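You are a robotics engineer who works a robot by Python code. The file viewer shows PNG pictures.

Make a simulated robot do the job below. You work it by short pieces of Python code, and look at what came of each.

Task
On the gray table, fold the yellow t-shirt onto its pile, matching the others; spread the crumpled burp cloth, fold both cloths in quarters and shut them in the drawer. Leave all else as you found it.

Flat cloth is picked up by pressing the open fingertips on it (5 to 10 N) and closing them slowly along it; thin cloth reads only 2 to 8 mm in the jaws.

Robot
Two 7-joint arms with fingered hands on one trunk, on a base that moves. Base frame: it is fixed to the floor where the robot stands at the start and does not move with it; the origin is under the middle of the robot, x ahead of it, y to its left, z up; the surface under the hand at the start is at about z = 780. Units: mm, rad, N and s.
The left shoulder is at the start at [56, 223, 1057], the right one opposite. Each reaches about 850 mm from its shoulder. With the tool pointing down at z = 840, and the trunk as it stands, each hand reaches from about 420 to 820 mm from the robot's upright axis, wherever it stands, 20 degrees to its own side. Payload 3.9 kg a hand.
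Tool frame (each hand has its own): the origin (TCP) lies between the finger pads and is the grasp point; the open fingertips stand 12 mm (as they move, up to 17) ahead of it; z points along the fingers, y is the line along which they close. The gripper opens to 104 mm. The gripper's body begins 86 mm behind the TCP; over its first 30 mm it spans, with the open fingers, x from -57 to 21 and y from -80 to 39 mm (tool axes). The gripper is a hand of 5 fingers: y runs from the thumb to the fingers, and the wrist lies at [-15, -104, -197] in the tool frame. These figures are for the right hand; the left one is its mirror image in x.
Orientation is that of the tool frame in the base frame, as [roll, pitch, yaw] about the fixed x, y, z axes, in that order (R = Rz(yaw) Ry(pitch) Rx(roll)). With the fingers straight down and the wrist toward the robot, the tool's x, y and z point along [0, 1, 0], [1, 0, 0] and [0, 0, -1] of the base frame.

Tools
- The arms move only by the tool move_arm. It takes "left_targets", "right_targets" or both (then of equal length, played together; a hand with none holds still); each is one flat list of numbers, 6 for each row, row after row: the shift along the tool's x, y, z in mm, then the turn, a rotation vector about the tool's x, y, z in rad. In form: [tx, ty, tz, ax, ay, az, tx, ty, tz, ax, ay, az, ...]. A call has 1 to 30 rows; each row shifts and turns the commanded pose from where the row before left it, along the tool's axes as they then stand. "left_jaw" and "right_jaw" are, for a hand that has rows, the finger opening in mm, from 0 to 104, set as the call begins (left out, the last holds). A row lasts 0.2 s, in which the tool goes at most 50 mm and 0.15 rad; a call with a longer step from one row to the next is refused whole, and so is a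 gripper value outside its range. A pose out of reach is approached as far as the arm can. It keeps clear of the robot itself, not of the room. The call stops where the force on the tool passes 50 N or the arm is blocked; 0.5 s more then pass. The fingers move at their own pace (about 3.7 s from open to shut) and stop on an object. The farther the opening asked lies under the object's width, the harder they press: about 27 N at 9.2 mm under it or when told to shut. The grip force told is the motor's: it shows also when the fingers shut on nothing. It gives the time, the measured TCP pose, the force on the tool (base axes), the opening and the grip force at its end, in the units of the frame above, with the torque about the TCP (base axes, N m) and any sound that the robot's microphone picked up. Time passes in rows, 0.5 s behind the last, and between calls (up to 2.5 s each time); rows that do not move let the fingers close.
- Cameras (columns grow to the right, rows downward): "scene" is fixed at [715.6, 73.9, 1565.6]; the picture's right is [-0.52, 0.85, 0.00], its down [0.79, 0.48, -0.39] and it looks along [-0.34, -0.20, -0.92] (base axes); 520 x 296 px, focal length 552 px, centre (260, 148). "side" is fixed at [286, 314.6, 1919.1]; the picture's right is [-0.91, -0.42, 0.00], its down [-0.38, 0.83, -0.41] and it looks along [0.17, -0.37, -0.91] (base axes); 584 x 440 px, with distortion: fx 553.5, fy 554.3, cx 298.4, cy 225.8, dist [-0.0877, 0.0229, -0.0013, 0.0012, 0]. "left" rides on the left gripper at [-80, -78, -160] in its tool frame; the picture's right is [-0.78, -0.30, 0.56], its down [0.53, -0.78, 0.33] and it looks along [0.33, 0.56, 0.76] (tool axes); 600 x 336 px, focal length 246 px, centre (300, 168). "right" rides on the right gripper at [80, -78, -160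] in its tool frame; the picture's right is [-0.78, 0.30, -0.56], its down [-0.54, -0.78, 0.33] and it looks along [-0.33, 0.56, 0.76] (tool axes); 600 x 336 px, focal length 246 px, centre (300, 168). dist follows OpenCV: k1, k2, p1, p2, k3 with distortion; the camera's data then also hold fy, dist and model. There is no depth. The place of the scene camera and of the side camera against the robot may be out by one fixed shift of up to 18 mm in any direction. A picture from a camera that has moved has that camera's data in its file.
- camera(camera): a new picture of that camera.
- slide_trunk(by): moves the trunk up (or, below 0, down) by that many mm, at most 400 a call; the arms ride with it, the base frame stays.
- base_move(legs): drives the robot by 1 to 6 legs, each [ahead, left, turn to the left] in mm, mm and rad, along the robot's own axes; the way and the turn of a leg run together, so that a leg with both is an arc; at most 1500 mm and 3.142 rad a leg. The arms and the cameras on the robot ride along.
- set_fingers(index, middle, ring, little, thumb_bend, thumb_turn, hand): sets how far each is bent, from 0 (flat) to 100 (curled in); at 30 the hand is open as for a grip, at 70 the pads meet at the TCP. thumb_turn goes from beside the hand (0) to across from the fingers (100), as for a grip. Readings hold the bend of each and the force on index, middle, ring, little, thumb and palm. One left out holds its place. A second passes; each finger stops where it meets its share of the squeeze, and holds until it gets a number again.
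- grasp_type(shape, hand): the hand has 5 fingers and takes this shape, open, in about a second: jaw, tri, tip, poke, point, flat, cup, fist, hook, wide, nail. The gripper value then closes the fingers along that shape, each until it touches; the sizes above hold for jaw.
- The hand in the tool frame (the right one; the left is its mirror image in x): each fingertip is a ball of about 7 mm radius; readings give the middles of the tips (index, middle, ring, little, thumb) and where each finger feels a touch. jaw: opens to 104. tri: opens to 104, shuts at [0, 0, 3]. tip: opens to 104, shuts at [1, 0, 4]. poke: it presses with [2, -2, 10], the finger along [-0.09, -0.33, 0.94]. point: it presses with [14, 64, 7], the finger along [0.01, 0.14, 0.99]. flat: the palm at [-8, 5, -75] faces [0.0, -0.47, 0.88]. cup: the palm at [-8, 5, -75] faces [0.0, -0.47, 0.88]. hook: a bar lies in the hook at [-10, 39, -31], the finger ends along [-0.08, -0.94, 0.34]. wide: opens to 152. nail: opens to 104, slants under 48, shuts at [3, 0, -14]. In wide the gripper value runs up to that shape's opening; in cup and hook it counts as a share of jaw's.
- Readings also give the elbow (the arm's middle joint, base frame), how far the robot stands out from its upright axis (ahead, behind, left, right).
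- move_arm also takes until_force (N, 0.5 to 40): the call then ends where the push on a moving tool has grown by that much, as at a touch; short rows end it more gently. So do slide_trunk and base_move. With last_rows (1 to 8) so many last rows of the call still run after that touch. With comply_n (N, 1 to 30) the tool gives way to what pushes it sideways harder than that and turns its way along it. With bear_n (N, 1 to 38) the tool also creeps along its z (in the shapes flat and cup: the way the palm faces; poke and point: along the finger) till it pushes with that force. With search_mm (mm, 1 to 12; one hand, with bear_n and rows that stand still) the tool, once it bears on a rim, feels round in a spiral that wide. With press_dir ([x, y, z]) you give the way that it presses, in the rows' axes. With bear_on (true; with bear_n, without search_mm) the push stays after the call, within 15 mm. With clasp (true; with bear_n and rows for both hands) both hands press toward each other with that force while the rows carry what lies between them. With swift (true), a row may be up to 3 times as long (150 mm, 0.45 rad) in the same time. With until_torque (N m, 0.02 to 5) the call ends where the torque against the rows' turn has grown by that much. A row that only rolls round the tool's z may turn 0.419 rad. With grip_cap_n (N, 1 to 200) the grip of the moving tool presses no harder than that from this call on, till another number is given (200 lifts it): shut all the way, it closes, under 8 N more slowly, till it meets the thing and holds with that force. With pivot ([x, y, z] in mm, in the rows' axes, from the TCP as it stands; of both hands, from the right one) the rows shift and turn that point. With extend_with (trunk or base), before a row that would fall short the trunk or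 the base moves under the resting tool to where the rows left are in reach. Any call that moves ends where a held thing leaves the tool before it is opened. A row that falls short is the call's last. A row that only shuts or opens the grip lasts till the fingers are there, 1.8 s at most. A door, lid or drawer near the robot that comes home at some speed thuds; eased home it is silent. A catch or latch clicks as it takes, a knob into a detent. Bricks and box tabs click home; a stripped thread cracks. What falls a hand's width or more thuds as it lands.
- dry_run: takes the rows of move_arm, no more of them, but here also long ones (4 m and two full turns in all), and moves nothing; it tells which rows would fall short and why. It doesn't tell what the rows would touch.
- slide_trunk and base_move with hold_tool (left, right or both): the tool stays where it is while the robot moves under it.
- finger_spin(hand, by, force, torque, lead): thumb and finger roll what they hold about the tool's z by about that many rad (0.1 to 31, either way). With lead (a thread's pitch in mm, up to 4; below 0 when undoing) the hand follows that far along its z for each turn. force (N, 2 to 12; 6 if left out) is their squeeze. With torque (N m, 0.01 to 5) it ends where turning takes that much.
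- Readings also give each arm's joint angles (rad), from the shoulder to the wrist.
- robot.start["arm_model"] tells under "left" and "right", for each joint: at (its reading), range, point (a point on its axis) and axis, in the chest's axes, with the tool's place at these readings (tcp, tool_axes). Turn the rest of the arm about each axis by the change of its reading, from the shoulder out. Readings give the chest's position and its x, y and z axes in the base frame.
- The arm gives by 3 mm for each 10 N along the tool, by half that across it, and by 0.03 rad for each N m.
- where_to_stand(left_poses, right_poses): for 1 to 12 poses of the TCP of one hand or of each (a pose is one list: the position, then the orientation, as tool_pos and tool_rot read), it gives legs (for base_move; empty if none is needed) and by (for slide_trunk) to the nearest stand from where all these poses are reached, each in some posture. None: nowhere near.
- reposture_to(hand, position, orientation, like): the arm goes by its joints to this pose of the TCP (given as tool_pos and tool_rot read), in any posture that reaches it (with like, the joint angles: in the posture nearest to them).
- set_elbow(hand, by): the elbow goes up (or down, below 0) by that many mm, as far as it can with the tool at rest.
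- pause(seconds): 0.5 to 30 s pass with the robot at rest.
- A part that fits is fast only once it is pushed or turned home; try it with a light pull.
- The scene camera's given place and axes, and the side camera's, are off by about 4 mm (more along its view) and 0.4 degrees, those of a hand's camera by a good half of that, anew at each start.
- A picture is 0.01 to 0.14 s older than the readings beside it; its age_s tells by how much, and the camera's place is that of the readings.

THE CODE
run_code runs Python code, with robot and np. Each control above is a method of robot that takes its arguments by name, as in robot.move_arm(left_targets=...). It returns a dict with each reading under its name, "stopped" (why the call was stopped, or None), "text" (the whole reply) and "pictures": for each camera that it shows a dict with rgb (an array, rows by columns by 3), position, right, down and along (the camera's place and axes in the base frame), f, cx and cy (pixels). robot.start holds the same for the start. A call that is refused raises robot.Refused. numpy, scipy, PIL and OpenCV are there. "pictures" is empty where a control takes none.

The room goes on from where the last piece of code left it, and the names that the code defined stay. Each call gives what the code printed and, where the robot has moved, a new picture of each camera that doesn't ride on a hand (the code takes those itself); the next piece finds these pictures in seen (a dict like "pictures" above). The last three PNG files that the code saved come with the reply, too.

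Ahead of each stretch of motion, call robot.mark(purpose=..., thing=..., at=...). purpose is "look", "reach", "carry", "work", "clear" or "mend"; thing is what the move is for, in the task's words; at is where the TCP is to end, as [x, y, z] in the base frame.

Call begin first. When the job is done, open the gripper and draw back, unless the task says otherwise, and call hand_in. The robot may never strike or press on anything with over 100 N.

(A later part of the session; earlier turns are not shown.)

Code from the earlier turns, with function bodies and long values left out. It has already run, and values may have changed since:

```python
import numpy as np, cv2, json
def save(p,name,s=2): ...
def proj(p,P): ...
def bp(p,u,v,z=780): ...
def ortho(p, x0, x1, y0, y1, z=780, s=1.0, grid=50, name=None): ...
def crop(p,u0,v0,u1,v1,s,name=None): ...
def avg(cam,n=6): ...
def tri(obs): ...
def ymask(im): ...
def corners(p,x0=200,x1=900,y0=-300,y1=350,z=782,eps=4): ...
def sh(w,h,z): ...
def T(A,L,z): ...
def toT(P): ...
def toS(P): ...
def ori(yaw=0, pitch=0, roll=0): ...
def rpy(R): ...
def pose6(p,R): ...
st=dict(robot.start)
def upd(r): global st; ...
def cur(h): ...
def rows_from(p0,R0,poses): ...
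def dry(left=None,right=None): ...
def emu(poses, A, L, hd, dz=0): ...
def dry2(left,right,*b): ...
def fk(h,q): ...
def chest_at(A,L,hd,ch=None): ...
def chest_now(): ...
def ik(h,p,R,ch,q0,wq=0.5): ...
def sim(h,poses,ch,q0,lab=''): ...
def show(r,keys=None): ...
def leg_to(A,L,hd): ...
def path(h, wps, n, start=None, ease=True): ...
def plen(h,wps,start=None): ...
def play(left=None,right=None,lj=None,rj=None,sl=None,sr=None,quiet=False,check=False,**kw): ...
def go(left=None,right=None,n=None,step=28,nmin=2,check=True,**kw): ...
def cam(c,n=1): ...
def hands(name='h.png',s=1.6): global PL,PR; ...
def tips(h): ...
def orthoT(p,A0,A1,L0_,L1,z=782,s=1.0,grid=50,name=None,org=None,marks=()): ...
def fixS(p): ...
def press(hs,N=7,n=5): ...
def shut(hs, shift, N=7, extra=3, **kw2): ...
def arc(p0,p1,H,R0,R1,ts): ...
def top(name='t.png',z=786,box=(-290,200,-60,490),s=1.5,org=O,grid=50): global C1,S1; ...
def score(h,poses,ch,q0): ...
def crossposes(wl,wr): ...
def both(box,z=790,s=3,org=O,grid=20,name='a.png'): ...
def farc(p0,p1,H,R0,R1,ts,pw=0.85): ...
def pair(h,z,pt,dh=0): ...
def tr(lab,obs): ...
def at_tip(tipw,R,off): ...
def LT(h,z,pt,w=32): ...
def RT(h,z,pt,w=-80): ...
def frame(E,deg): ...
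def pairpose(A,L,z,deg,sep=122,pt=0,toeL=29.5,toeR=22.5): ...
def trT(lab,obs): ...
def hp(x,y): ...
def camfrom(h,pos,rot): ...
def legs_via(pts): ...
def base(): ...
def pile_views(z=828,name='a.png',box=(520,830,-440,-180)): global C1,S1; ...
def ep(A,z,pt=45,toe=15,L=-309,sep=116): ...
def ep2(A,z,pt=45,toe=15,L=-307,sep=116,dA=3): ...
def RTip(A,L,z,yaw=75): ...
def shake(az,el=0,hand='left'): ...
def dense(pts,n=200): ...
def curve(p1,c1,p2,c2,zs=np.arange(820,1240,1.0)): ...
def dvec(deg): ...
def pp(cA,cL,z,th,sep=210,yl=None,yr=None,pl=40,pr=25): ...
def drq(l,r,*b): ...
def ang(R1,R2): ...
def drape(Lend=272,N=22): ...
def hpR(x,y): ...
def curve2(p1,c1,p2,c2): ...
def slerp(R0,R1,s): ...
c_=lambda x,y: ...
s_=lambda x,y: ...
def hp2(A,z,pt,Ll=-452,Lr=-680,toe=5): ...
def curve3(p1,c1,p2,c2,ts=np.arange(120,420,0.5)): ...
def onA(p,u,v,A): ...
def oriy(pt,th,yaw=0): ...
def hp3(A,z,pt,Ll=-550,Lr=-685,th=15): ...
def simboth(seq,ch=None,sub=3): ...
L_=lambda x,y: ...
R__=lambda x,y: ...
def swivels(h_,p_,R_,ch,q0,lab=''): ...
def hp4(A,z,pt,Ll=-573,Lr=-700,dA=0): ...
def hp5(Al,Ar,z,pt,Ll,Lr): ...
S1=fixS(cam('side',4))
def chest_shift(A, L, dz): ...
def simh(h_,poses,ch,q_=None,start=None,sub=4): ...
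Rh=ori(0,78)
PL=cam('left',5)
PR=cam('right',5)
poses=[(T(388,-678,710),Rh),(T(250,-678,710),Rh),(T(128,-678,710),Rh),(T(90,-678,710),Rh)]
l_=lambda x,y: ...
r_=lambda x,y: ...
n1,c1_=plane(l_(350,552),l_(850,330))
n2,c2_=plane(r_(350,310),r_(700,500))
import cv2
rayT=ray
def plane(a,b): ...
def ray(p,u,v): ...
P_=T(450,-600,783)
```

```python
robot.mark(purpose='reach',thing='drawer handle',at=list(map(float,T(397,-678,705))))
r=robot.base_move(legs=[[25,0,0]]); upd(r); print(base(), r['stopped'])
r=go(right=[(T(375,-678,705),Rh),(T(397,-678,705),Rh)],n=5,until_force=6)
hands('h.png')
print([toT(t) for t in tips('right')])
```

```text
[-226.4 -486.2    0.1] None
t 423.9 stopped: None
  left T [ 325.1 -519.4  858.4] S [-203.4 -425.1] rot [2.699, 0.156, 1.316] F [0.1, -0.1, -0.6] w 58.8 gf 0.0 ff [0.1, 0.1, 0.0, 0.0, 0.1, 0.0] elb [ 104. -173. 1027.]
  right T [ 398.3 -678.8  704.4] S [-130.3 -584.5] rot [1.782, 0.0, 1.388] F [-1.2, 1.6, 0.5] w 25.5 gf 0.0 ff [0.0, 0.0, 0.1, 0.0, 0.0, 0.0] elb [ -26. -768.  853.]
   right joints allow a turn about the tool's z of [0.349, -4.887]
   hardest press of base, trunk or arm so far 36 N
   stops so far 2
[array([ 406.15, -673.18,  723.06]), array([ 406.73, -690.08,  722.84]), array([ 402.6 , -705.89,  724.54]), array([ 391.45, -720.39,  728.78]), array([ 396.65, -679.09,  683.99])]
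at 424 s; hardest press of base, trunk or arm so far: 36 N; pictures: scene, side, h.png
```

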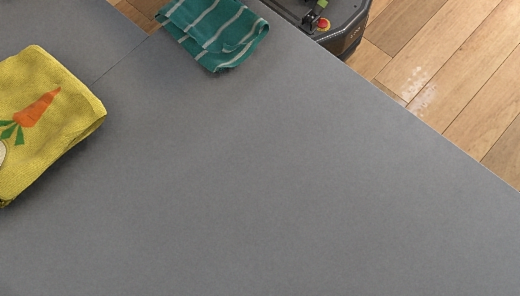

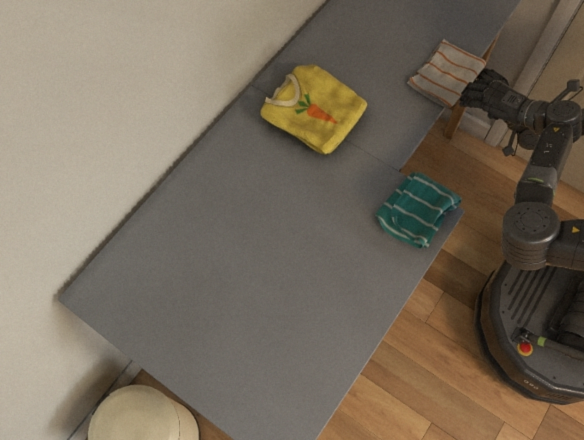

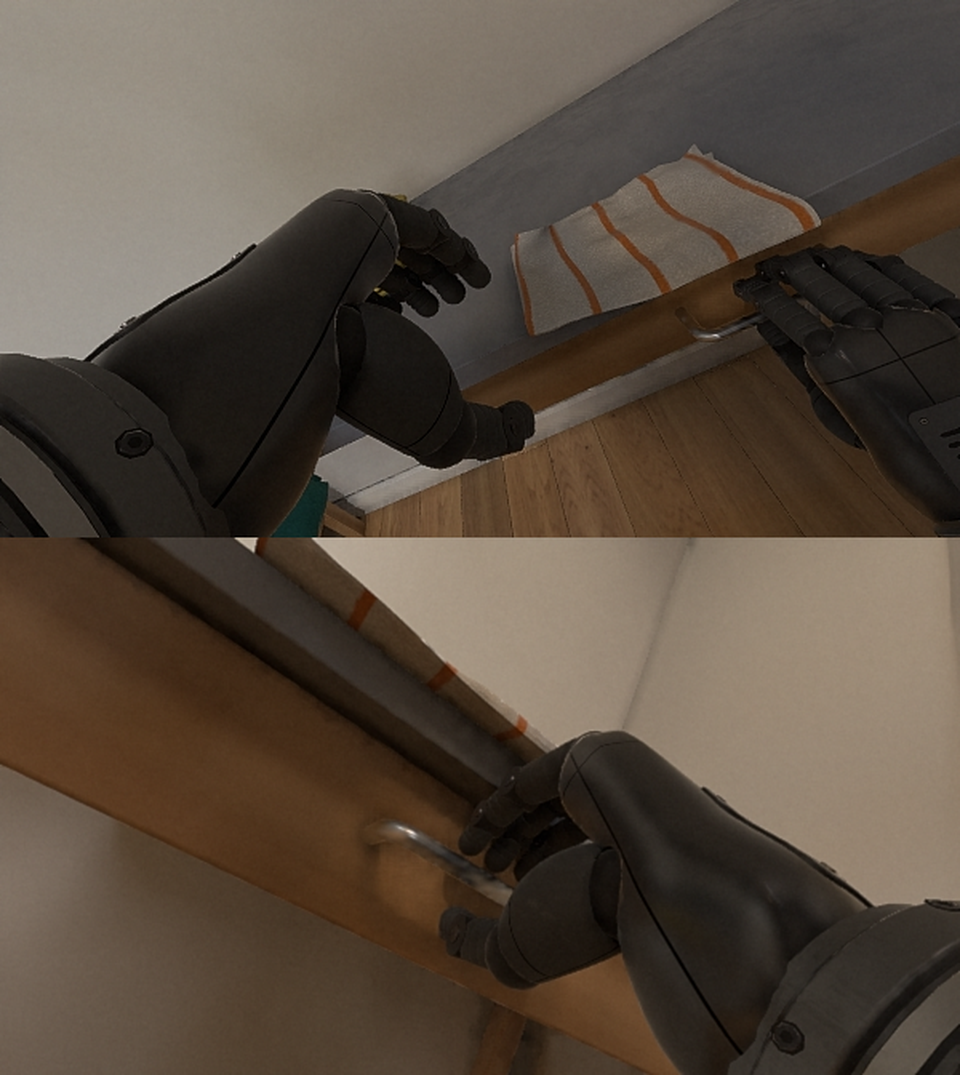

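```python
import inspect
hands('h.png')
```

```text
at 424 s; hardest press of base, trunk or arm so far: 36 N; pictures: h.png
```

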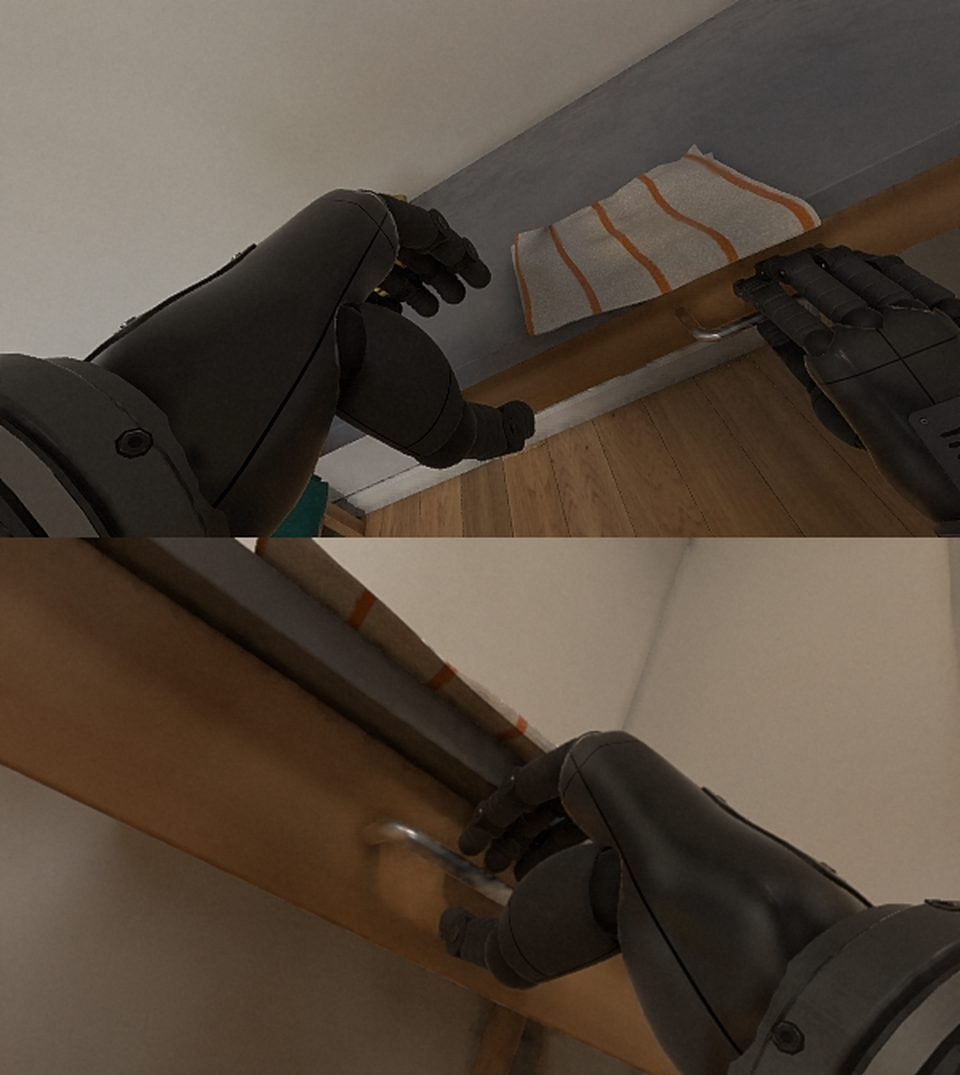

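```python
print(st.keys())
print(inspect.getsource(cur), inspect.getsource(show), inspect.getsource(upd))
Rh=ori(0,78)
robot.mark(purpose='reach',thing='drawer handle',at=[float(x) for x in T(398,-679,704)])
r=robot.move_arm(right_targets=[0.]*6*4,right_jaw=0); show(r)
print([np.round(toT(t)) for t in tips('right')])
hands('h.png')
```

```text
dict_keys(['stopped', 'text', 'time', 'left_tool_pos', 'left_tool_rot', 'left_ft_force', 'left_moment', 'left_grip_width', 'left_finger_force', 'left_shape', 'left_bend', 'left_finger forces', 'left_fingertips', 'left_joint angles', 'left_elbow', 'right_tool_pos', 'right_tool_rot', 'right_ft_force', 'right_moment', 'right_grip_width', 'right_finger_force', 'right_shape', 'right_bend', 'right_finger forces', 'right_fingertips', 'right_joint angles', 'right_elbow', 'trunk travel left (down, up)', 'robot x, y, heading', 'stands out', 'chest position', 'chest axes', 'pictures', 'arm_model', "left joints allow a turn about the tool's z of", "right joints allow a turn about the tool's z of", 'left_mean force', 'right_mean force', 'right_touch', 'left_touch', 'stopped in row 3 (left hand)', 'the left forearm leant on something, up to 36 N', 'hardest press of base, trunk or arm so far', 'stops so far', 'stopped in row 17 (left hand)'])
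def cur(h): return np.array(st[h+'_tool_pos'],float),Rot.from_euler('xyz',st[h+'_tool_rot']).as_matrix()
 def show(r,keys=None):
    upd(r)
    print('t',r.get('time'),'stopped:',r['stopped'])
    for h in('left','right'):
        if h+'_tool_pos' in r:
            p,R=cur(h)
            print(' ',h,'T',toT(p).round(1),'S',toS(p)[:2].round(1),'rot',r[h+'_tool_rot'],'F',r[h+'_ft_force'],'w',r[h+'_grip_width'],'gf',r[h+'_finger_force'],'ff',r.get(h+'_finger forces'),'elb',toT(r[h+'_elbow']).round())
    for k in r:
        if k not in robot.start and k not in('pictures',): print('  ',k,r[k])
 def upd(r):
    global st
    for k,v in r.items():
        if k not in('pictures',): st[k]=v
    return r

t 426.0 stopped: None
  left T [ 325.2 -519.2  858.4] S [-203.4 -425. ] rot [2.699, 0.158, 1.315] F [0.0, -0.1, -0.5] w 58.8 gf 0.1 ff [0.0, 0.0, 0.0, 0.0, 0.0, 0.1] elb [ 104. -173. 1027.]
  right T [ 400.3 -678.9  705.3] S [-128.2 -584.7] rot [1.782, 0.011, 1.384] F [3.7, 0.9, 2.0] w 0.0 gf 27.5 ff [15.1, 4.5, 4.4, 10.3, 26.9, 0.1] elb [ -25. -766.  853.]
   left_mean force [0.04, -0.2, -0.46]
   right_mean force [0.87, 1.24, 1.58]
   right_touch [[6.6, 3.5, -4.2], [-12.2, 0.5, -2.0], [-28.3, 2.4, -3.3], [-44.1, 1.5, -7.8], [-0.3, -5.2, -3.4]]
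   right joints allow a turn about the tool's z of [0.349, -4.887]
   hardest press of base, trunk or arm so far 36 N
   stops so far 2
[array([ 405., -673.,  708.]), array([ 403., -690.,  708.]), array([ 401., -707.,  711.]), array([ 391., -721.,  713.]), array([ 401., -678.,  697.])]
at 426 s; hardest press of base, trunk or arm so far: 36 N; pictures: scene, side, h.png
```

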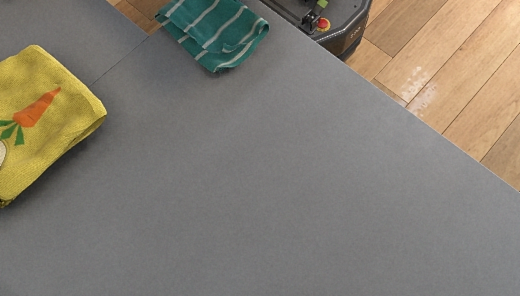

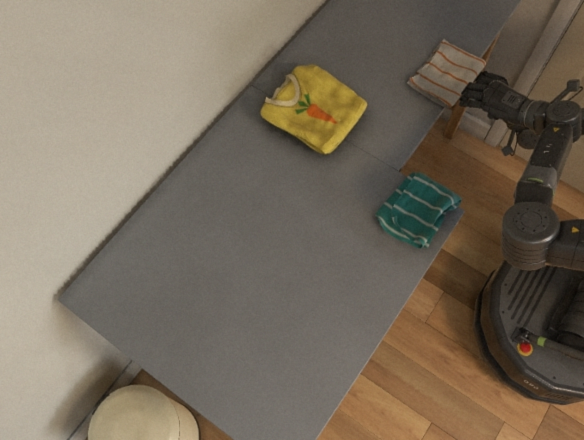

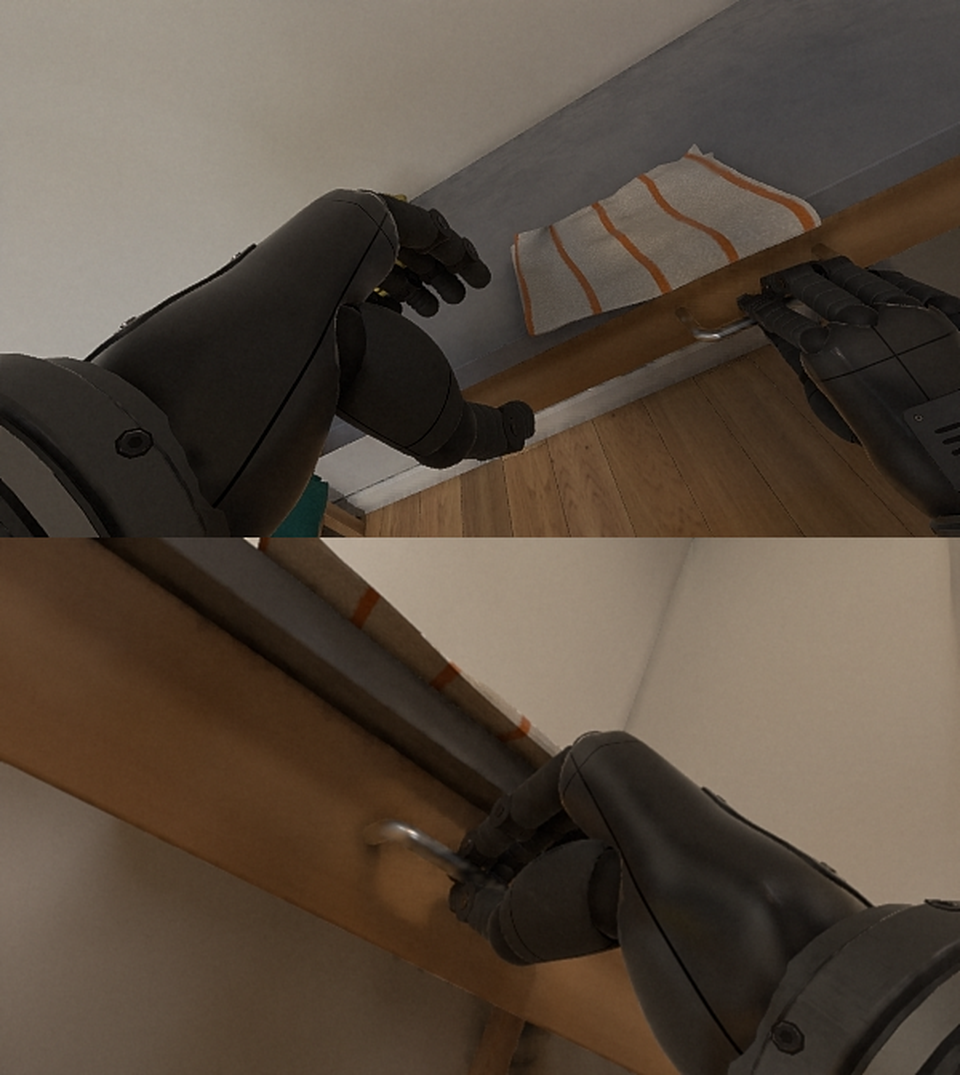

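```python
print(st['stands out'], base())
simh('right',[(T(a,-679,704),Rh) for a in (340,280,220,160,130,100)],chest_now(),start=cur('right'))
print(toT(st['chest position']))
```

```text
[640.0, 400.0, 370.0, 360.0] [-226.3 -486.2    0.1]
   r [ 340. -679.  704.] q [ 0.43  0.36 -1.02  0.93 -1.96 -1.21  2.66] err 0 0.00 elb [ -75. -809.  839.] wr [ 125. -694.  643.]
   r [ 280. -679.  704.] q [ 0.29  0.45 -1.01  1.15 -1.96 -1.26  2.56] err 0 0.00 elb [-120. -837.  836.] wr [  65. -694.  643.]
   r [ 220. -679.  704.] q [ 0.16  0.52 -1.02  1.3  -1.97 -1.32  2.49] err 0 0.00 elb [-159. -858.  838.] wr [   5. -694.  643.]
   r [ 160. -679.  704.] q [ 0.03  0.57 -1.04  1.41 -2.01 -1.4   2.44] err 0 0.00 elb [-195. -872.  844.] wr [ -55. -694.  643.]
   r [ 130. -679.  704.] q [-0.02  0.59 -1.06  1.45 -2.03 -1.45  2.43] err 0 0.00 elb [-211. -878.  848.] wr [ -85. -694.  643.]
   r [ 100. -679.  704.] q [-0.08  0.61 -1.07  1.48 -2.05 -1.5   2.41] err 0 0.00 elb [-226. -883.  852.] wr [-115. -694.  643.]
[-231.41 -486.52 1131.5 ]
at 426 s; hardest press of base, trunk or arm so far: 36 N; pictures: none, as the robot has not moved
```

```python
robot.mark(purpose='work',thing='drawer',at=[float(x) for x in T(140,-679,705)])
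p0,R0=cur('right')
r=go(right=[(T(140,-679,705),R0)],n=20,until_force=22,comply_n=8)
print(r['text'][:600])
hands('h.png')
```

```text
t 436.9 stopped: None
  left T [ 325.5 -518.9  858.2] S [-203.  -424.6] rot [2.699, 0.158, 1.315] F [0.3, -0.2, -0.4] w 58.8 gf 0.1 ff [0.0, 0.0, 0.0, 0.0, 0.0, 0.0] elb [ 104. -173. 1027.]
  right T [ 145.  -678.   705.3] S [-383.5 -583.8] rot [1.78, 0.011, 1.389] F [14.8, 4.2, 1.7] w 0.0 gf 26.9 ff [15.9, 5.6, 5.1, 8.5, 26.0, 0.1] elb [-201. -877.  847.]
   right_touch [[7.2, 3.7, -3.2], [-11.7, 2.1, -1.2], [-28.4, 3.2, -1.9], [-43.5, 2.7, -8.3], [1.0, -4.7, -3.3]]
   right joints allow a turn about the tool's z of [1.047, -1.745]
   hardest press of base, trunk or arm so far 36 N
   stops so far 2
time: 436.9
left_tool_pos: [225.5, -569.5, 858.2]
left_tool_rot: [2.699, 0.158, 1.315]
left_ft_force: [0.3, -0.2, -0.4]
left_moment: [-0.02, -0.01, -0.02]
left_grip_width: 58.8
left_finger_force: 0.1
left_shape: jaw
left_bend: [47.0, 47.0, 47.0, 47.0, 48.0, 100.0]
left_finger forces: [0.0, 0.0, 0.0, 0.0, 0.0, 0.0]
left_fingertips: [[-5.9, 36.7, 3.8], [12.0, 36.8, 3.7], [28.7, 36.8, -0.3], [41.7, 39.8, -11.9], [0.3, -38.0, 2.8]]
left_joint angles: [1.325, 0.337, -1.646, 1.798, 0.124, -1.312, 1.733]
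left_elbow: [71.0, -189.0, 1027.0]
right_tool_pos: [19.0, -693.1, 705.3]
right_tool_rot: [1.78, 0
at 437 s; hardest press of base, trunk or arm so far: 36 N; pictures: scene, side, h.png
```

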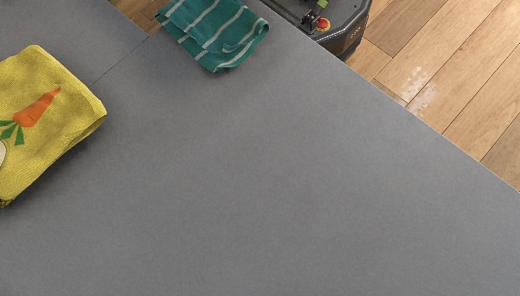

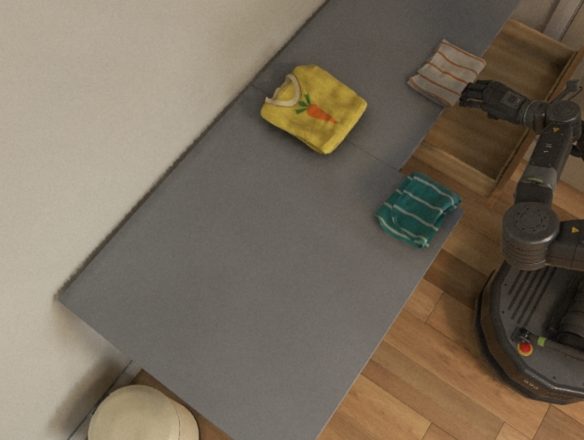

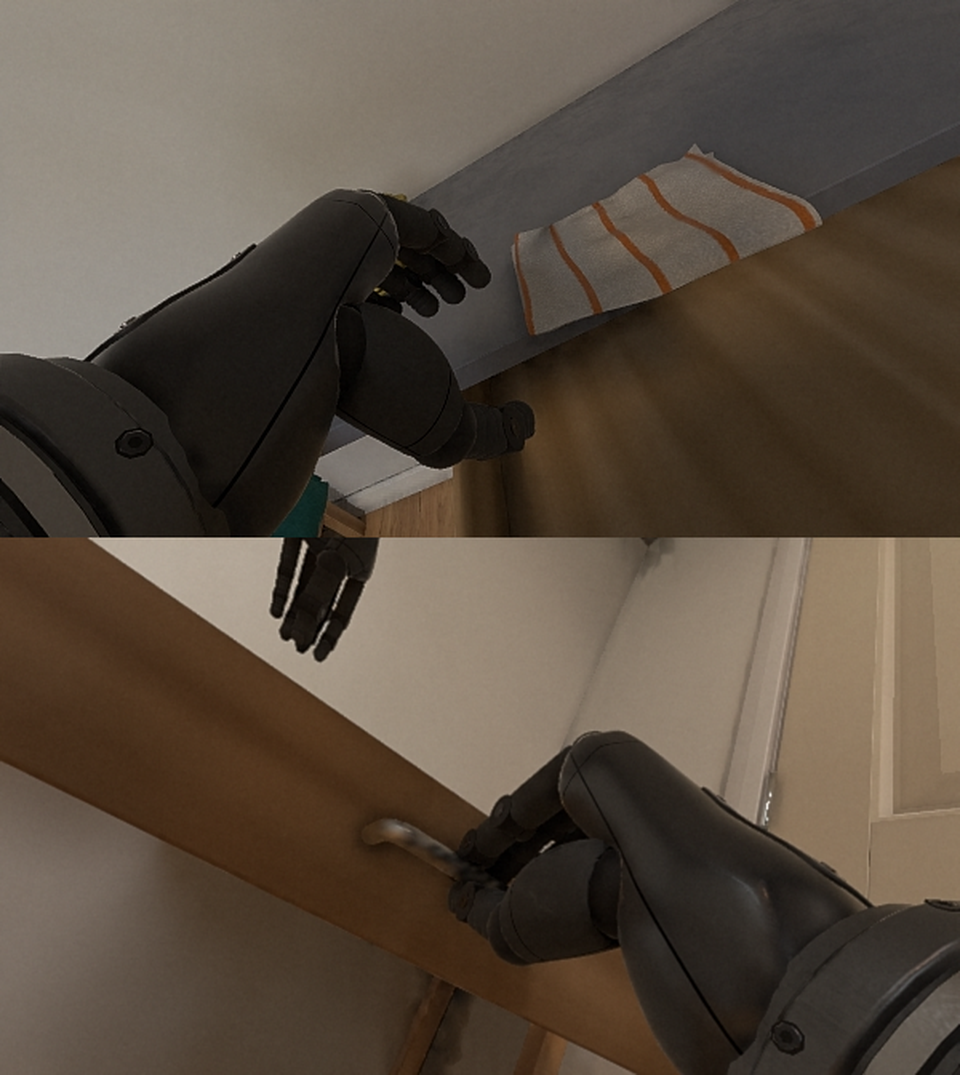

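```python
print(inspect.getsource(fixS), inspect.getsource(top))
PS=fixS(cam('side',8))
crop(PS,380,0,584,230,5,'c.png')
im=orthoT(PS,100,560,-1020,-120,z=745,s=1.3,name='o.png')
print(st['right_ft_force'])
```

```text
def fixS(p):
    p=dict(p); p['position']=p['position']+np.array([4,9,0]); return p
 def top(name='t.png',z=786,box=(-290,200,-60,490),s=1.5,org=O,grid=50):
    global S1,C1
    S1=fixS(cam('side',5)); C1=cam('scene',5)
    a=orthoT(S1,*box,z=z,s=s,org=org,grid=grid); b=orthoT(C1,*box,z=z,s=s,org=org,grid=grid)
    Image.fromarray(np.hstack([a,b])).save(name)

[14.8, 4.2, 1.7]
at 437 s; hardest press of base, trunk or arm so far: 36 N; pictures: c.png, o.png
```

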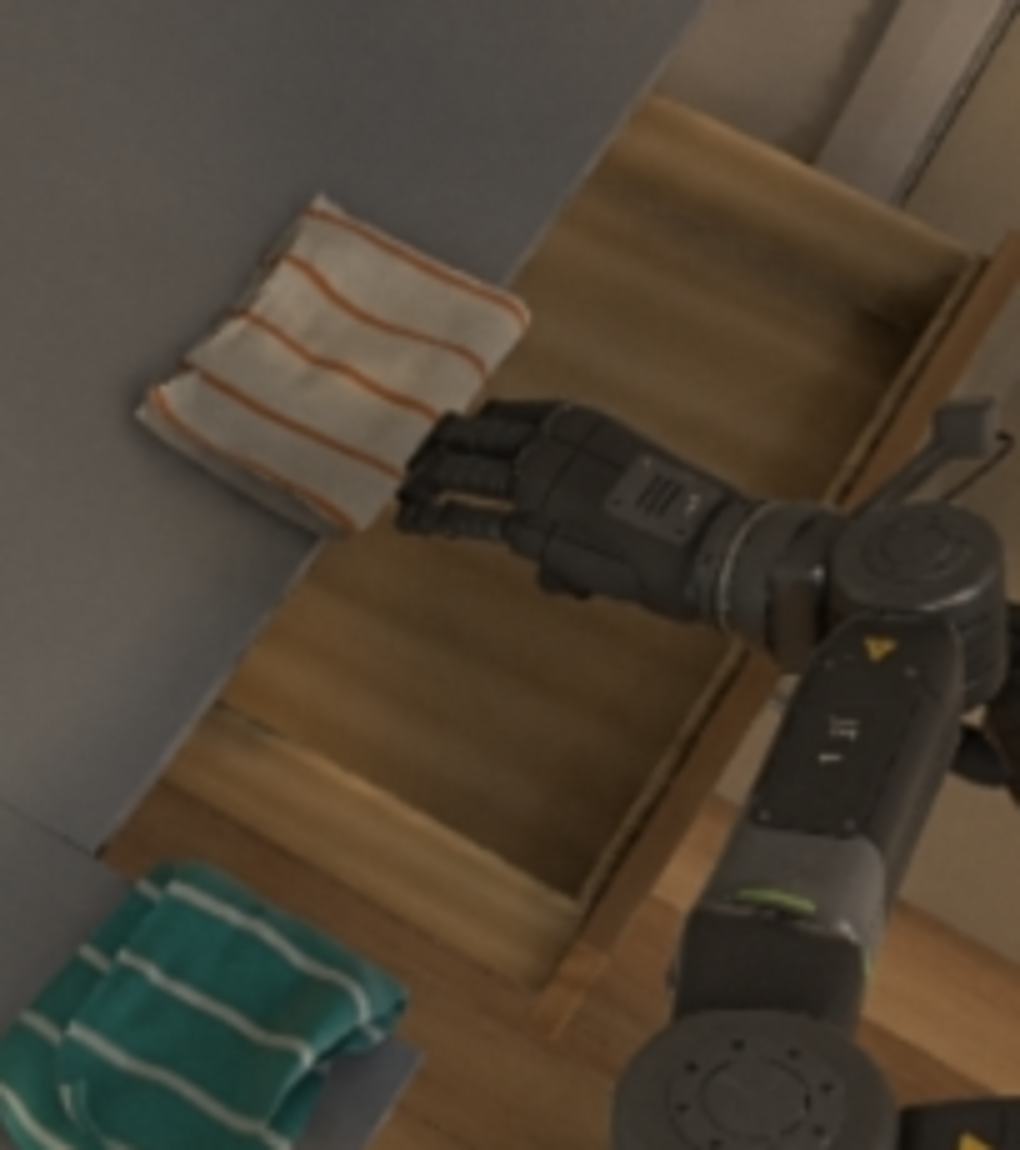

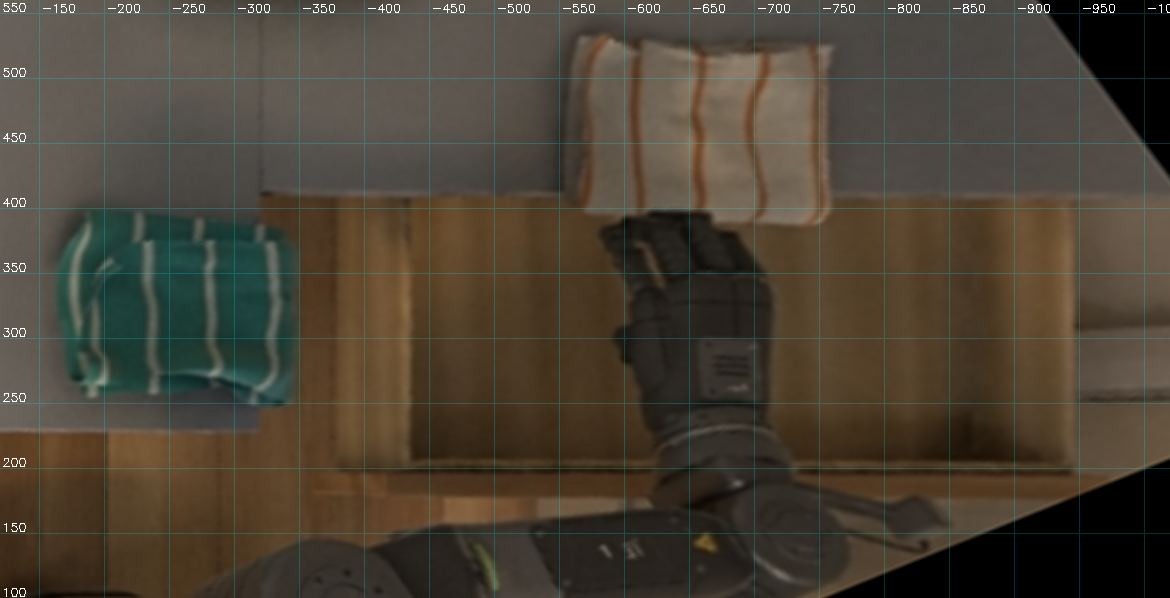

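```python
robot.mark(purpose='work',thing='drawer',at=[float(x) for x in T(100,-678,705)])
p0,R0=cur('right')
r=go(right=[(p0+T(-42,0,0)-T(0,0,0),R0)],n=6,until_force=9,comply_n=8)
hands('h.png')
```

```text
t 438.7 stopped: stopped in row 5 (right hand): the force on the tool changed by as much as was asked; the commanded pose now lies on the row's line, as far along as the tool got
  left T [ 323.6 -519.7  859.3] S [-204.9 -425.5] rot [2.698, 0.156, 1.314] F [0.3, -0.4, -0.5] w 58.8 gf 0.1 ff [0.0, 0.1, 0.0, 0.0, 0.0, 0.1] elb [ 104. -173. 1027.]
  right T [ 125.1 -678.1  705.4] S [-403.5 -583.8] rot [1.779, 0.02, 1.388] F [8.0, 3.7, 0.2] w 0.0 gf 27.1 ff [15.3, 5.0, 4.4, 8.5, 27.4, 0.1] elb [-212. -881.  850.]
   right_touch [[6.6, 2.5, -3.4], [-10.4, 0.9, -2.2], [-28.4, 1.8, -3.4], [-43.3, 1.9, -8.1], [1.0, -6.5, -4.2]]
   right joints allow a turn about the tool's z of [1.047, -1.745]
   hardest press of base, trunk or arm so far 36 N
   stops so far 2
   stopped in row 5 (right hand) the force on the tool changed by as much as was asked; the commanded pose now lies on the row's line, as far along as the tool got
at 439 s; hardest press of base, trunk or arm so far: 36 N; pictures: scene, side, h.png
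```

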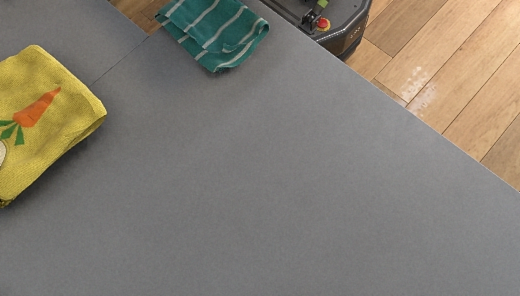

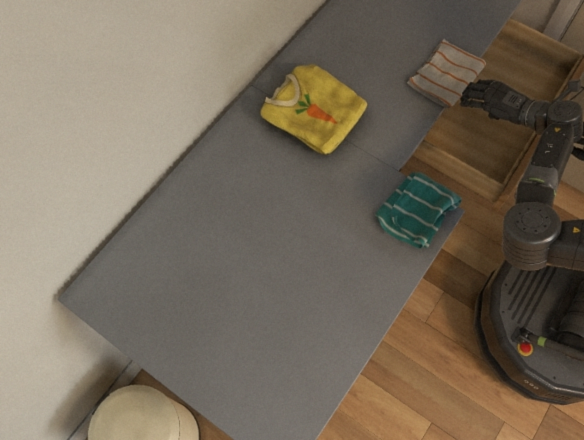

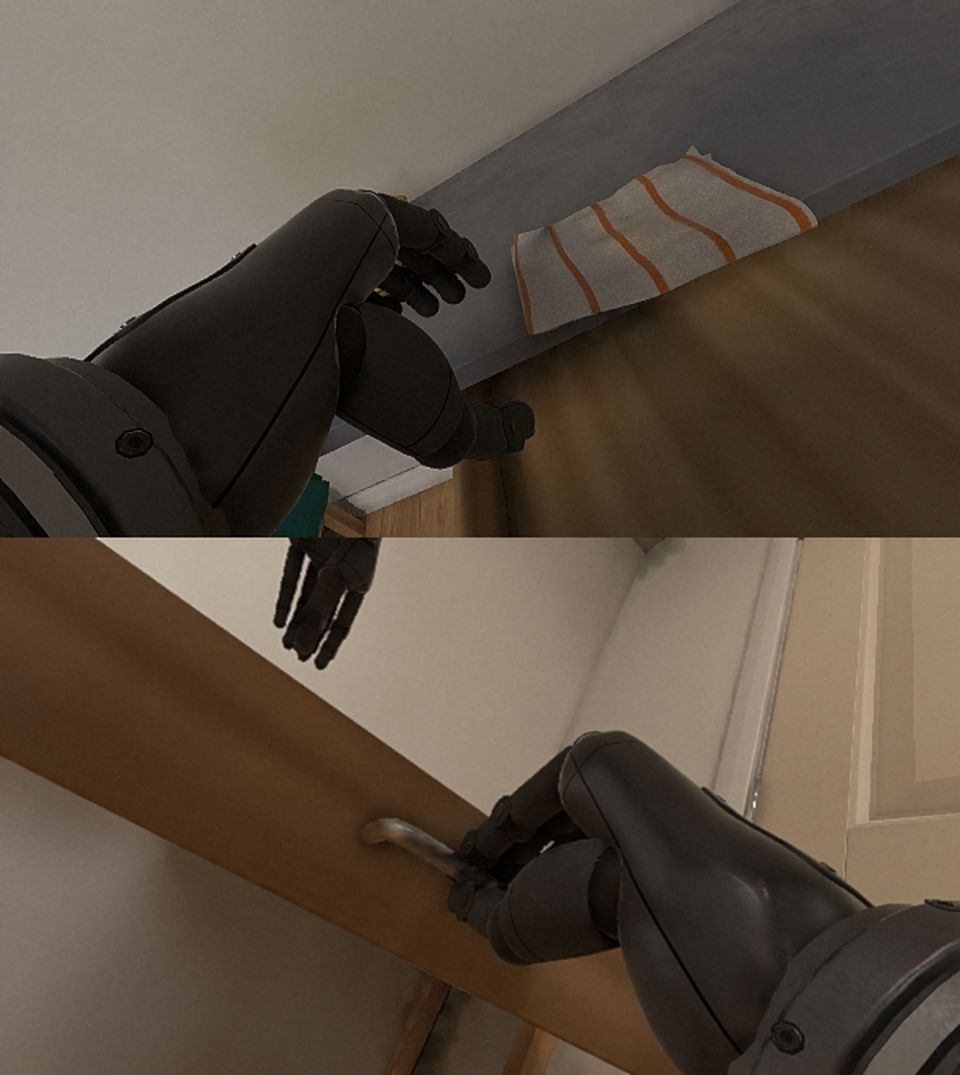

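```python
print(st['trunk travel left (down, up)'])
Rl0=cur('left')
seq=[(Rl0,(T(88,-678,712),ori(0,78))),
     (Rl0,(T(90,-680,795),oriy(66,5))),
     ((T(325,-530,850),oriy(32,-14)),(T(250,-685,830),oriy(50,14))),
     hp5(368,368,788,43,-555,-685),
     hp5(411,411,777,43,-555,-685),
     hp5(393,393,792,43,-555,-685),
     hp5(355,355,895,30,-555,-685),
     hp5(365,365,830,25,-710,-840),
     hp5(345,345,770,15,-710,-840),
     hp5(290,290,695,5,-710,-840),
     hp5(262,262,695,0,-710,-840),
     hp5(270,270,820,10,-710,-840)]
simboth(seq)
print(robot.start['arm_model']['left'].keys() if isinstance(robot.start['arm_model']['left'],dict) else '')
for h in('left','right'):
    m=robot.start['arm_model'][h]
    print(h, m['range'] if 'range' in m else [j['range'] for j in m['joints']])
```

```text
[-247.0, 145.0]
l [ 324. -520.  859.] q [ 1.32  0.33 -1.65  1.79  0.13 -1.3   1.73] err 0 0.00 elb [ 102. -174. 1028.] wr [ 148. -471.  989.]
l [ 324. -520.  859.] q [ 1.32  0.33 -1.65  1.79  0.13 -1.3   1.73] err 0 0.00 elb [ 102. -174. 1028.] wr [ 148. -471.  989.]
l [ 325. -530.  850.] q [ 1.26  0.34 -1.69  1.78 -0.1  -1.25  1.84] err 0 0.00 elb [  94. -173. 1008.] wr [ 137. -468.  954.]
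l [ 368. -555.  788.] q [ 1.12  0.2  -1.75  1.4  -0.49 -1.09  2.08] err 0 0.00 elb [  82. -216.  963.] wr [ 165. -486.  852.]
l [ 411. -555.  777.] q [ 1.13  0.14 -1.75  1.19 -0.51 -0.95  2.15] err 0 0.00 elb [  86. -238.  965.] wr [ 208. -486.  841.]
l [ 393. -555.  792.] q [ 1.14  0.18 -1.74  1.32 -0.48 -1.02  2.1 ] err 0 0.00 elb [  87. -224.  969.] wr [ 190. -486.  856.]
l [ 355. -555.  895.] q [ 1.36  0.28 -1.62  1.69  0.07 -1.18  1.77] err 0 0.00 elb [ 110. -191. 1037.] wr [ 172. -486. 1003.]
l [ 365. -710.  830.] q [ 1.26 -0.24 -1.64  1.02  0.1  -1.03  1.78] err 0 0.00 elb [  94. -360. 1011.] wr [ 192. -641.  954.]
l [ 345. -710.  770.] q [ 1.19 -0.27 -1.63  0.92  0.23 -0.96  1.71] err 0 0.00 elb [  82. -369.  992.] wr [ 196. -641.  922.]
l [ 290. -710.  695.] q [ 1.07 -0.28 -1.65  0.89  0.3  -0.94  1.69] err 0 0.00 elb [  63. -372.  960.] wr [ 170. -641.  871.]
l [ 262. -710.  695.] q [ 1.07 -0.25 -1.63  0.98  0.38 -1.01  1.67] err 0 0.00 elb [  65. -363.  957.] wr [ 158. -641.  881.]
l [ 270. -710.  820.] q [ 1.24 -0.18 -1.58  1.32  0.33 -1.28  1.72] err 0 0.00 elb [  96. -341. 1003.] wr [ 135. -641.  984.]
r [  88. -678.  712.] q [-0.09  0.63 -1.09  1.53 -2.05 -1.51  2.38] err 0 0.00 elb [-232. -889.  856.] wr [-127. -693.  651.]
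r [  90. -680.  795.] q [-0.18  0.91 -1.03  2.07 -1.8  -1.25  2.14] err 0 0.00 elb [-239. -958.  919.] wr [-131. -712.  779.]
r [ 250. -685.  830.] q [ 0.23  0.98 -0.86  2.09 -0.98 -0.73  1.95] err 0 0.00 elb [-151. -973.  938.] wr [  39. -747.  871.]
r [ 368. -685.  788.] q [ 0.55  0.78 -0.92  1.65 -0.73 -0.46  1.86] err 0 0.00 elb [ -73. -929.  918.] wr [ 165. -754.  852.]
r [ 411. -685.  777.] q [ 0.62  0.68 -0.91  1.45 -0.77 -0.35  1.89] err 0 0.00 elb [ -47. -903.  909.] wr [ 208. -754.  841.]
r [ 393. -685.  792.] q [ 0.62  0.75 -0.94  1.57 -0.7  -0.42  1.85] err 0 0.00 elb [ -55. -920.  920.] wr [ 190. -754.  856.]
r [ 355. -685.  895.] q [ 1.06  1.01 -1.25  1.94  0.17 -0.71  1.46] err 0 0.00 elb [ -32. -976. 1029.] wr [ 172. -754. 1003.]
r [ 365. -840.  830.] q [ 1.12  1.2  -1.43  1.59  0.42 -0.19  1.3 ] err 0 0.00 elb [  -74. -1007.  1061.] wr [ 192. -909.  954.]
r [ 345. -840.  770.] q [ 1.28  1.14 -1.74  1.51  0.66 -0.17  1.18] err 0 0.00 elb [ -52. -999. 1071.] wr [ 196. -909.  922.]
r [ 290. -840.  695.] q [ 1.25  1.12 -1.88  1.49  0.75 -0.16  1.17] err 0 0.00 elb [ -49. -996. 1061.] wr [ 170. -909.  871.]
r [ 262. -840.  695.] q [ 1.39  1.14 -2.06  1.56  0.9  -0.19  1.09] err 0 0.00 elb [  -50. -1000.  1081.] wr [ 158. -909.  880.]
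r [ 270. -840.  820.] q [ 1.58  1.37 -1.97  1.85  0.87 -0.33  1.04] err 0 0.00 elb [ -112. -1027.  1115.] wr [ 135. -909.  984.]
dict_keys(['at', 'range', 'point', 'axis', 'slides', 'tcp', 'tool_axes'])
left [[-1.15192, 2.96706], [-0.40143, 2.56563], [-2.56563, 2.56563], [0.03491, 2.51327], [-2.86234, 2.86234], [-2.00713, 2.00713], [-3.00197, 3.00197]]
right [[-1.15192, 2.96706], [-0.40143, 2.56563], [-2.56563, 2.56563], [0.03491, 2.51327], [-2.86234, 2.86234], [-2.00713, 2.00713], [-3.00197, 3.00197]]
at 439 s; hardest press of base, trunk or arm so far: 36 N; pictures: none, as the robot has not moved
```

```python
robot.mark(purpose='clear',thing='drawer handle',at=[float(x) for x in T(88,-678,712)])
p0,R0=cur('right')
poses=[(p0+T(1.5,0,0)-T(0,0,0),R0)]*5+path('right',[(T(90,-678,708),R0)],3,start=(p0+T(1.5,0,0)-T(0,0,0),R0))
r=play(right=poses,rj=30,quiet=True); print(r['stopped'], toT(cur('right')[0]).round(), st['right_ft_force'], st['right_grip_width'])
if not r['stopped']:
    pl,pr=hp5(362,362,790,43,-555,-685)
    robot.mark(purpose='reach',thing='striped cloth',at=[float(x) for x in pr[0]])
    r=go(left=[(T(325,-530,850),oriy(32,-14)),pl],right=[(T(85,-680,790),oriy(68,4)),(T(150,-682,835),oriy(58,10)),(T(260,-685,828),oriy(48,15)),pr],n=16,lj=54,rj=54)
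hands('h.png')
```

```text
None [  88. -679.  708.] [-1.1, 1.2, 0.4] 30.7
t 445.6 stopped: None
  left T [ 362.1 -555.2  789. ] S [-166.4 -460.9] rot [2.373, 0.205, 1.19] F [0.0, -0.2, -0.5] w 53.6 gf 0.0 ff [0.1, 0.0, 0.0, 0.0, 0.0, 0.0] elb [  84. -211.  962.]
  right T [ 362.6 -684.8  790.2] S [-166.  -590.5] rot [2.366, -0.203, 1.583] F [0.0, 0.5, 0.2] w 52.3 gf 0.1 ff [0.1, 0.0, 0.0, 0.0, 0.0, 0.0] elb [ -77. -933.  917.]
   left joints allow a turn about the tool's z of [1.396, -2.269]
   right joints allow a turn about the tool's z of [3.84, -5.061]
   hardest press of base, trunk or arm so far 36 N
   stops so far 2
at 446 s; hardest press of base, trunk or arm so far: 36 N; pictures: scene, side, h.png
```

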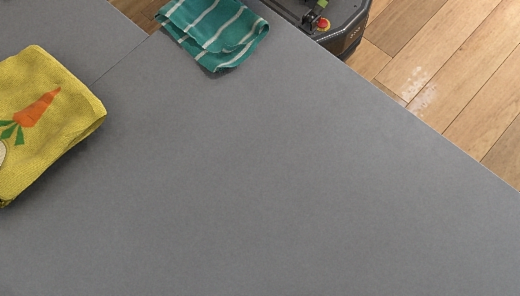

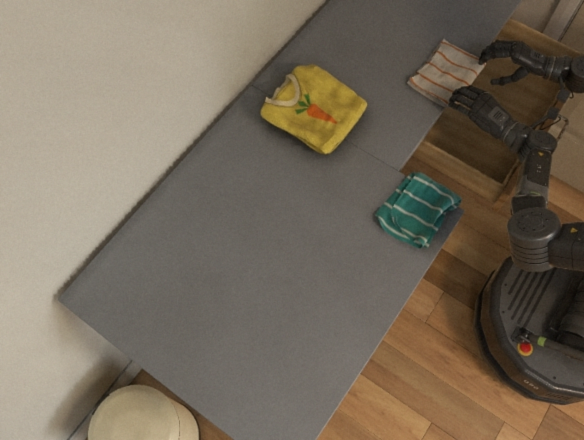

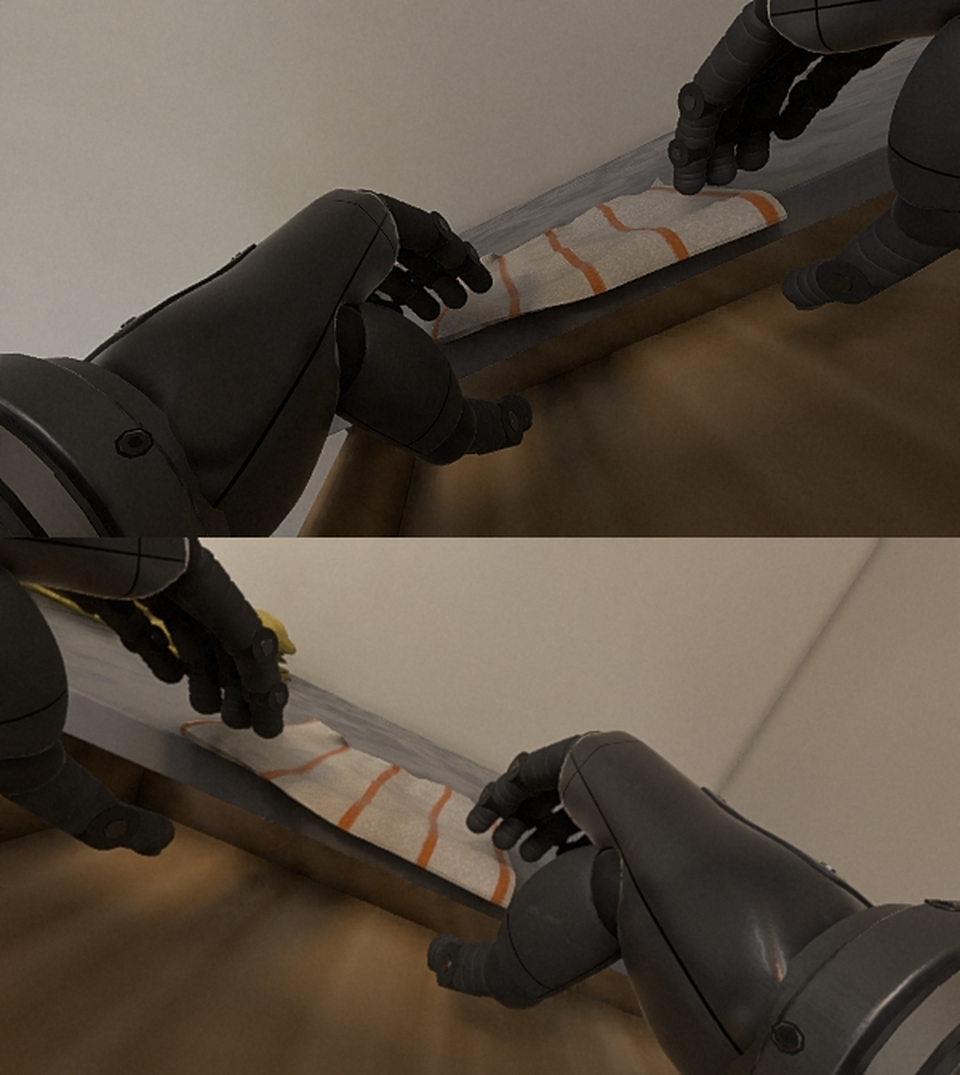

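```python
def LR(lab,a,b): return trT(lab,[(PL,a[0]/1.6,a[1]/1.6),(PR,b[0]/1.6,(b[1]-537.6)/1.6)])
LR('s2',(514,317),(266,777)); LR('s3',(600,293),(344,829)); LR('s4',(684,258),(421,867)); LR('s5',(772,224),(498,903))
for h in('left','right'): print(h,[np.round(toT(t)) for t in tips(h)])
a=crop(PL,240,90,520,240,4,'c1.png'); b=crop(PR,90,90,370,240,4,'c2.png')
```

```text
s2 [ 380.1 -571.6  787.6] [[-0.3, -0.6], [-0.3, 0.6]]
s3 [ 377.1 -617.   780.9] [[-0.0, -0.1], [-0.0, 0.1]]
s4 [ 373.5 -660.3  780.9] [[0.2, 0.3], [0.1, -0.3]]
s5 [ 376.9 -705.7  777.6] [[-0.3, -0.4], [-0.2, 0.4]]
left [array([ 389., -562.,  811.]), array([ 392., -546.,  807.]), array([ 393., -528.,  807.]), array([ 390., -511.,  814.]), array([ 338., -556.,  763.])]
right [array([ 388., -678.,  811.]), array([ 393., -694.,  809.]), array([ 392., -712.,  808.]), array([ 389., -729.,  815.]), array([ 339., -684.,  764.])]
at 446 s; hardest press of base, trunk or arm so far: 36 N; pictures: c1.png, c2.png
```

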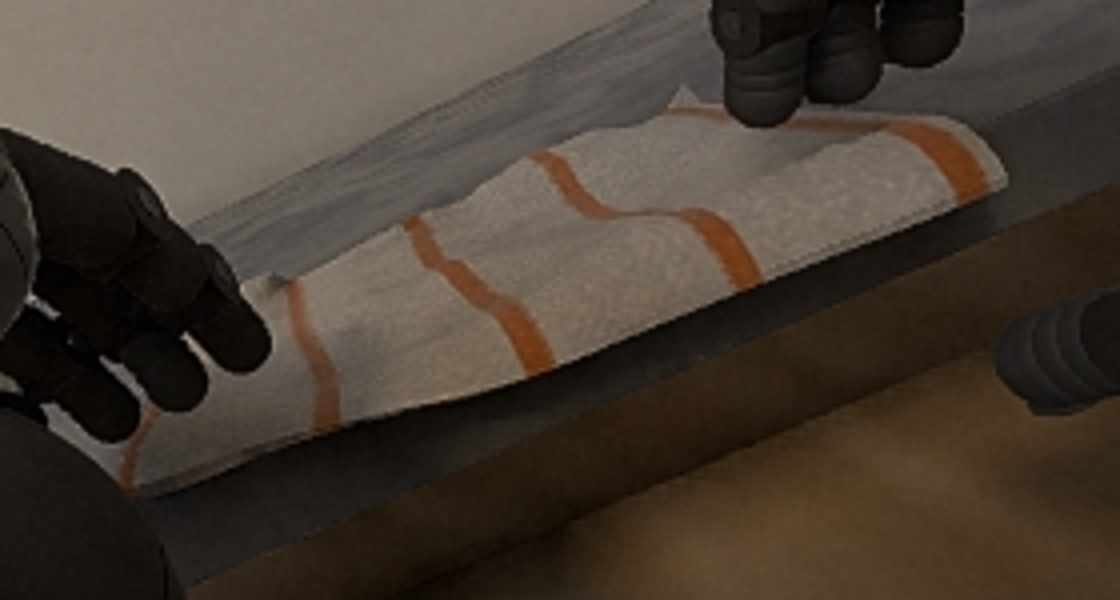

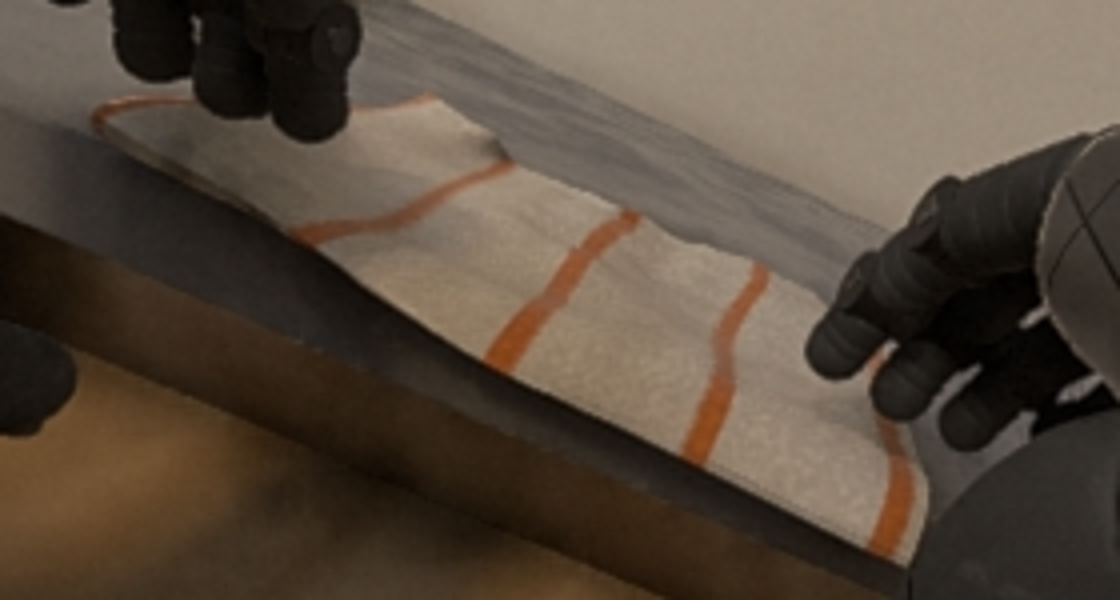

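```python
pl,pr=hp5(413,411,787,43,-556,-683)
robot.mark(purpose='reach',thing='striped cloth',at=[float(x) for x in T(394,-683,797)])
r=go(left=[pl],right=[pr],n=4,quiet=True); print(r['stopped'], st['left_ft_force'], st['right_ft_force'], st['left_finger forces'], st['right_finger forces'])
hands('h0.png')
if not r['stopped'] and max(st['left_finger forces']+st['right_finger forces'])<1.5:
    el,er=hp5(396,394,797,43,-556,-683)
    r=play(left=path('left',[el],10,ease=False)+[el]*3,right=path('right',[er],10,ease=False)+[er]*3,lj=0,rj=0)
    hands('h.png')
```

```text
None [-0.2, -0.1, -0.6] [0.0, 0.4, 0.0] [0.0, 0.0, 0.1, 0.0, 0.0, 0.1] [0.1, 0.1, 0.1, 0.1, 0.0, 0.0]
t 449.6 stopped: None
  left T [ 396.3 -555.4  797.8] S [-132.2 -461.1] rot [2.368, 0.195, 1.197] F [-0.2, -1.1, 1.5] w 0.0 gf 27.7 ff [0.0, 0.0, 0.0, 0.1, 0.1, 0.0] elb [  91. -223.  972.]
  right T [ 393.9 -683.1  798.1] S [-134.7 -588.8] rot [2.37, -0.199, 1.574] F [0.5, 1.0, 3.4] w 0.0 gf 26.7 ff [0.1, 0.1, 0.0, 0.1, 0.1, 0.1] elb [ -52. -922.  923.]
   left_mean force [0.35, -0.68, 1.04]
   right_mean force [0.46, 0.83, 2.61]
   left joints allow a turn about the tool's z of [1.222, -2.269]
   right joints allow a turn about the tool's z of [4.712, -5.061]
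   hardest press of base, trunk or arm so far 36 N
   stops so far 2
at 450 s; hardest press of base, trunk or arm so far: 36 N; pictures: scene, side, h0.png, h.png
```

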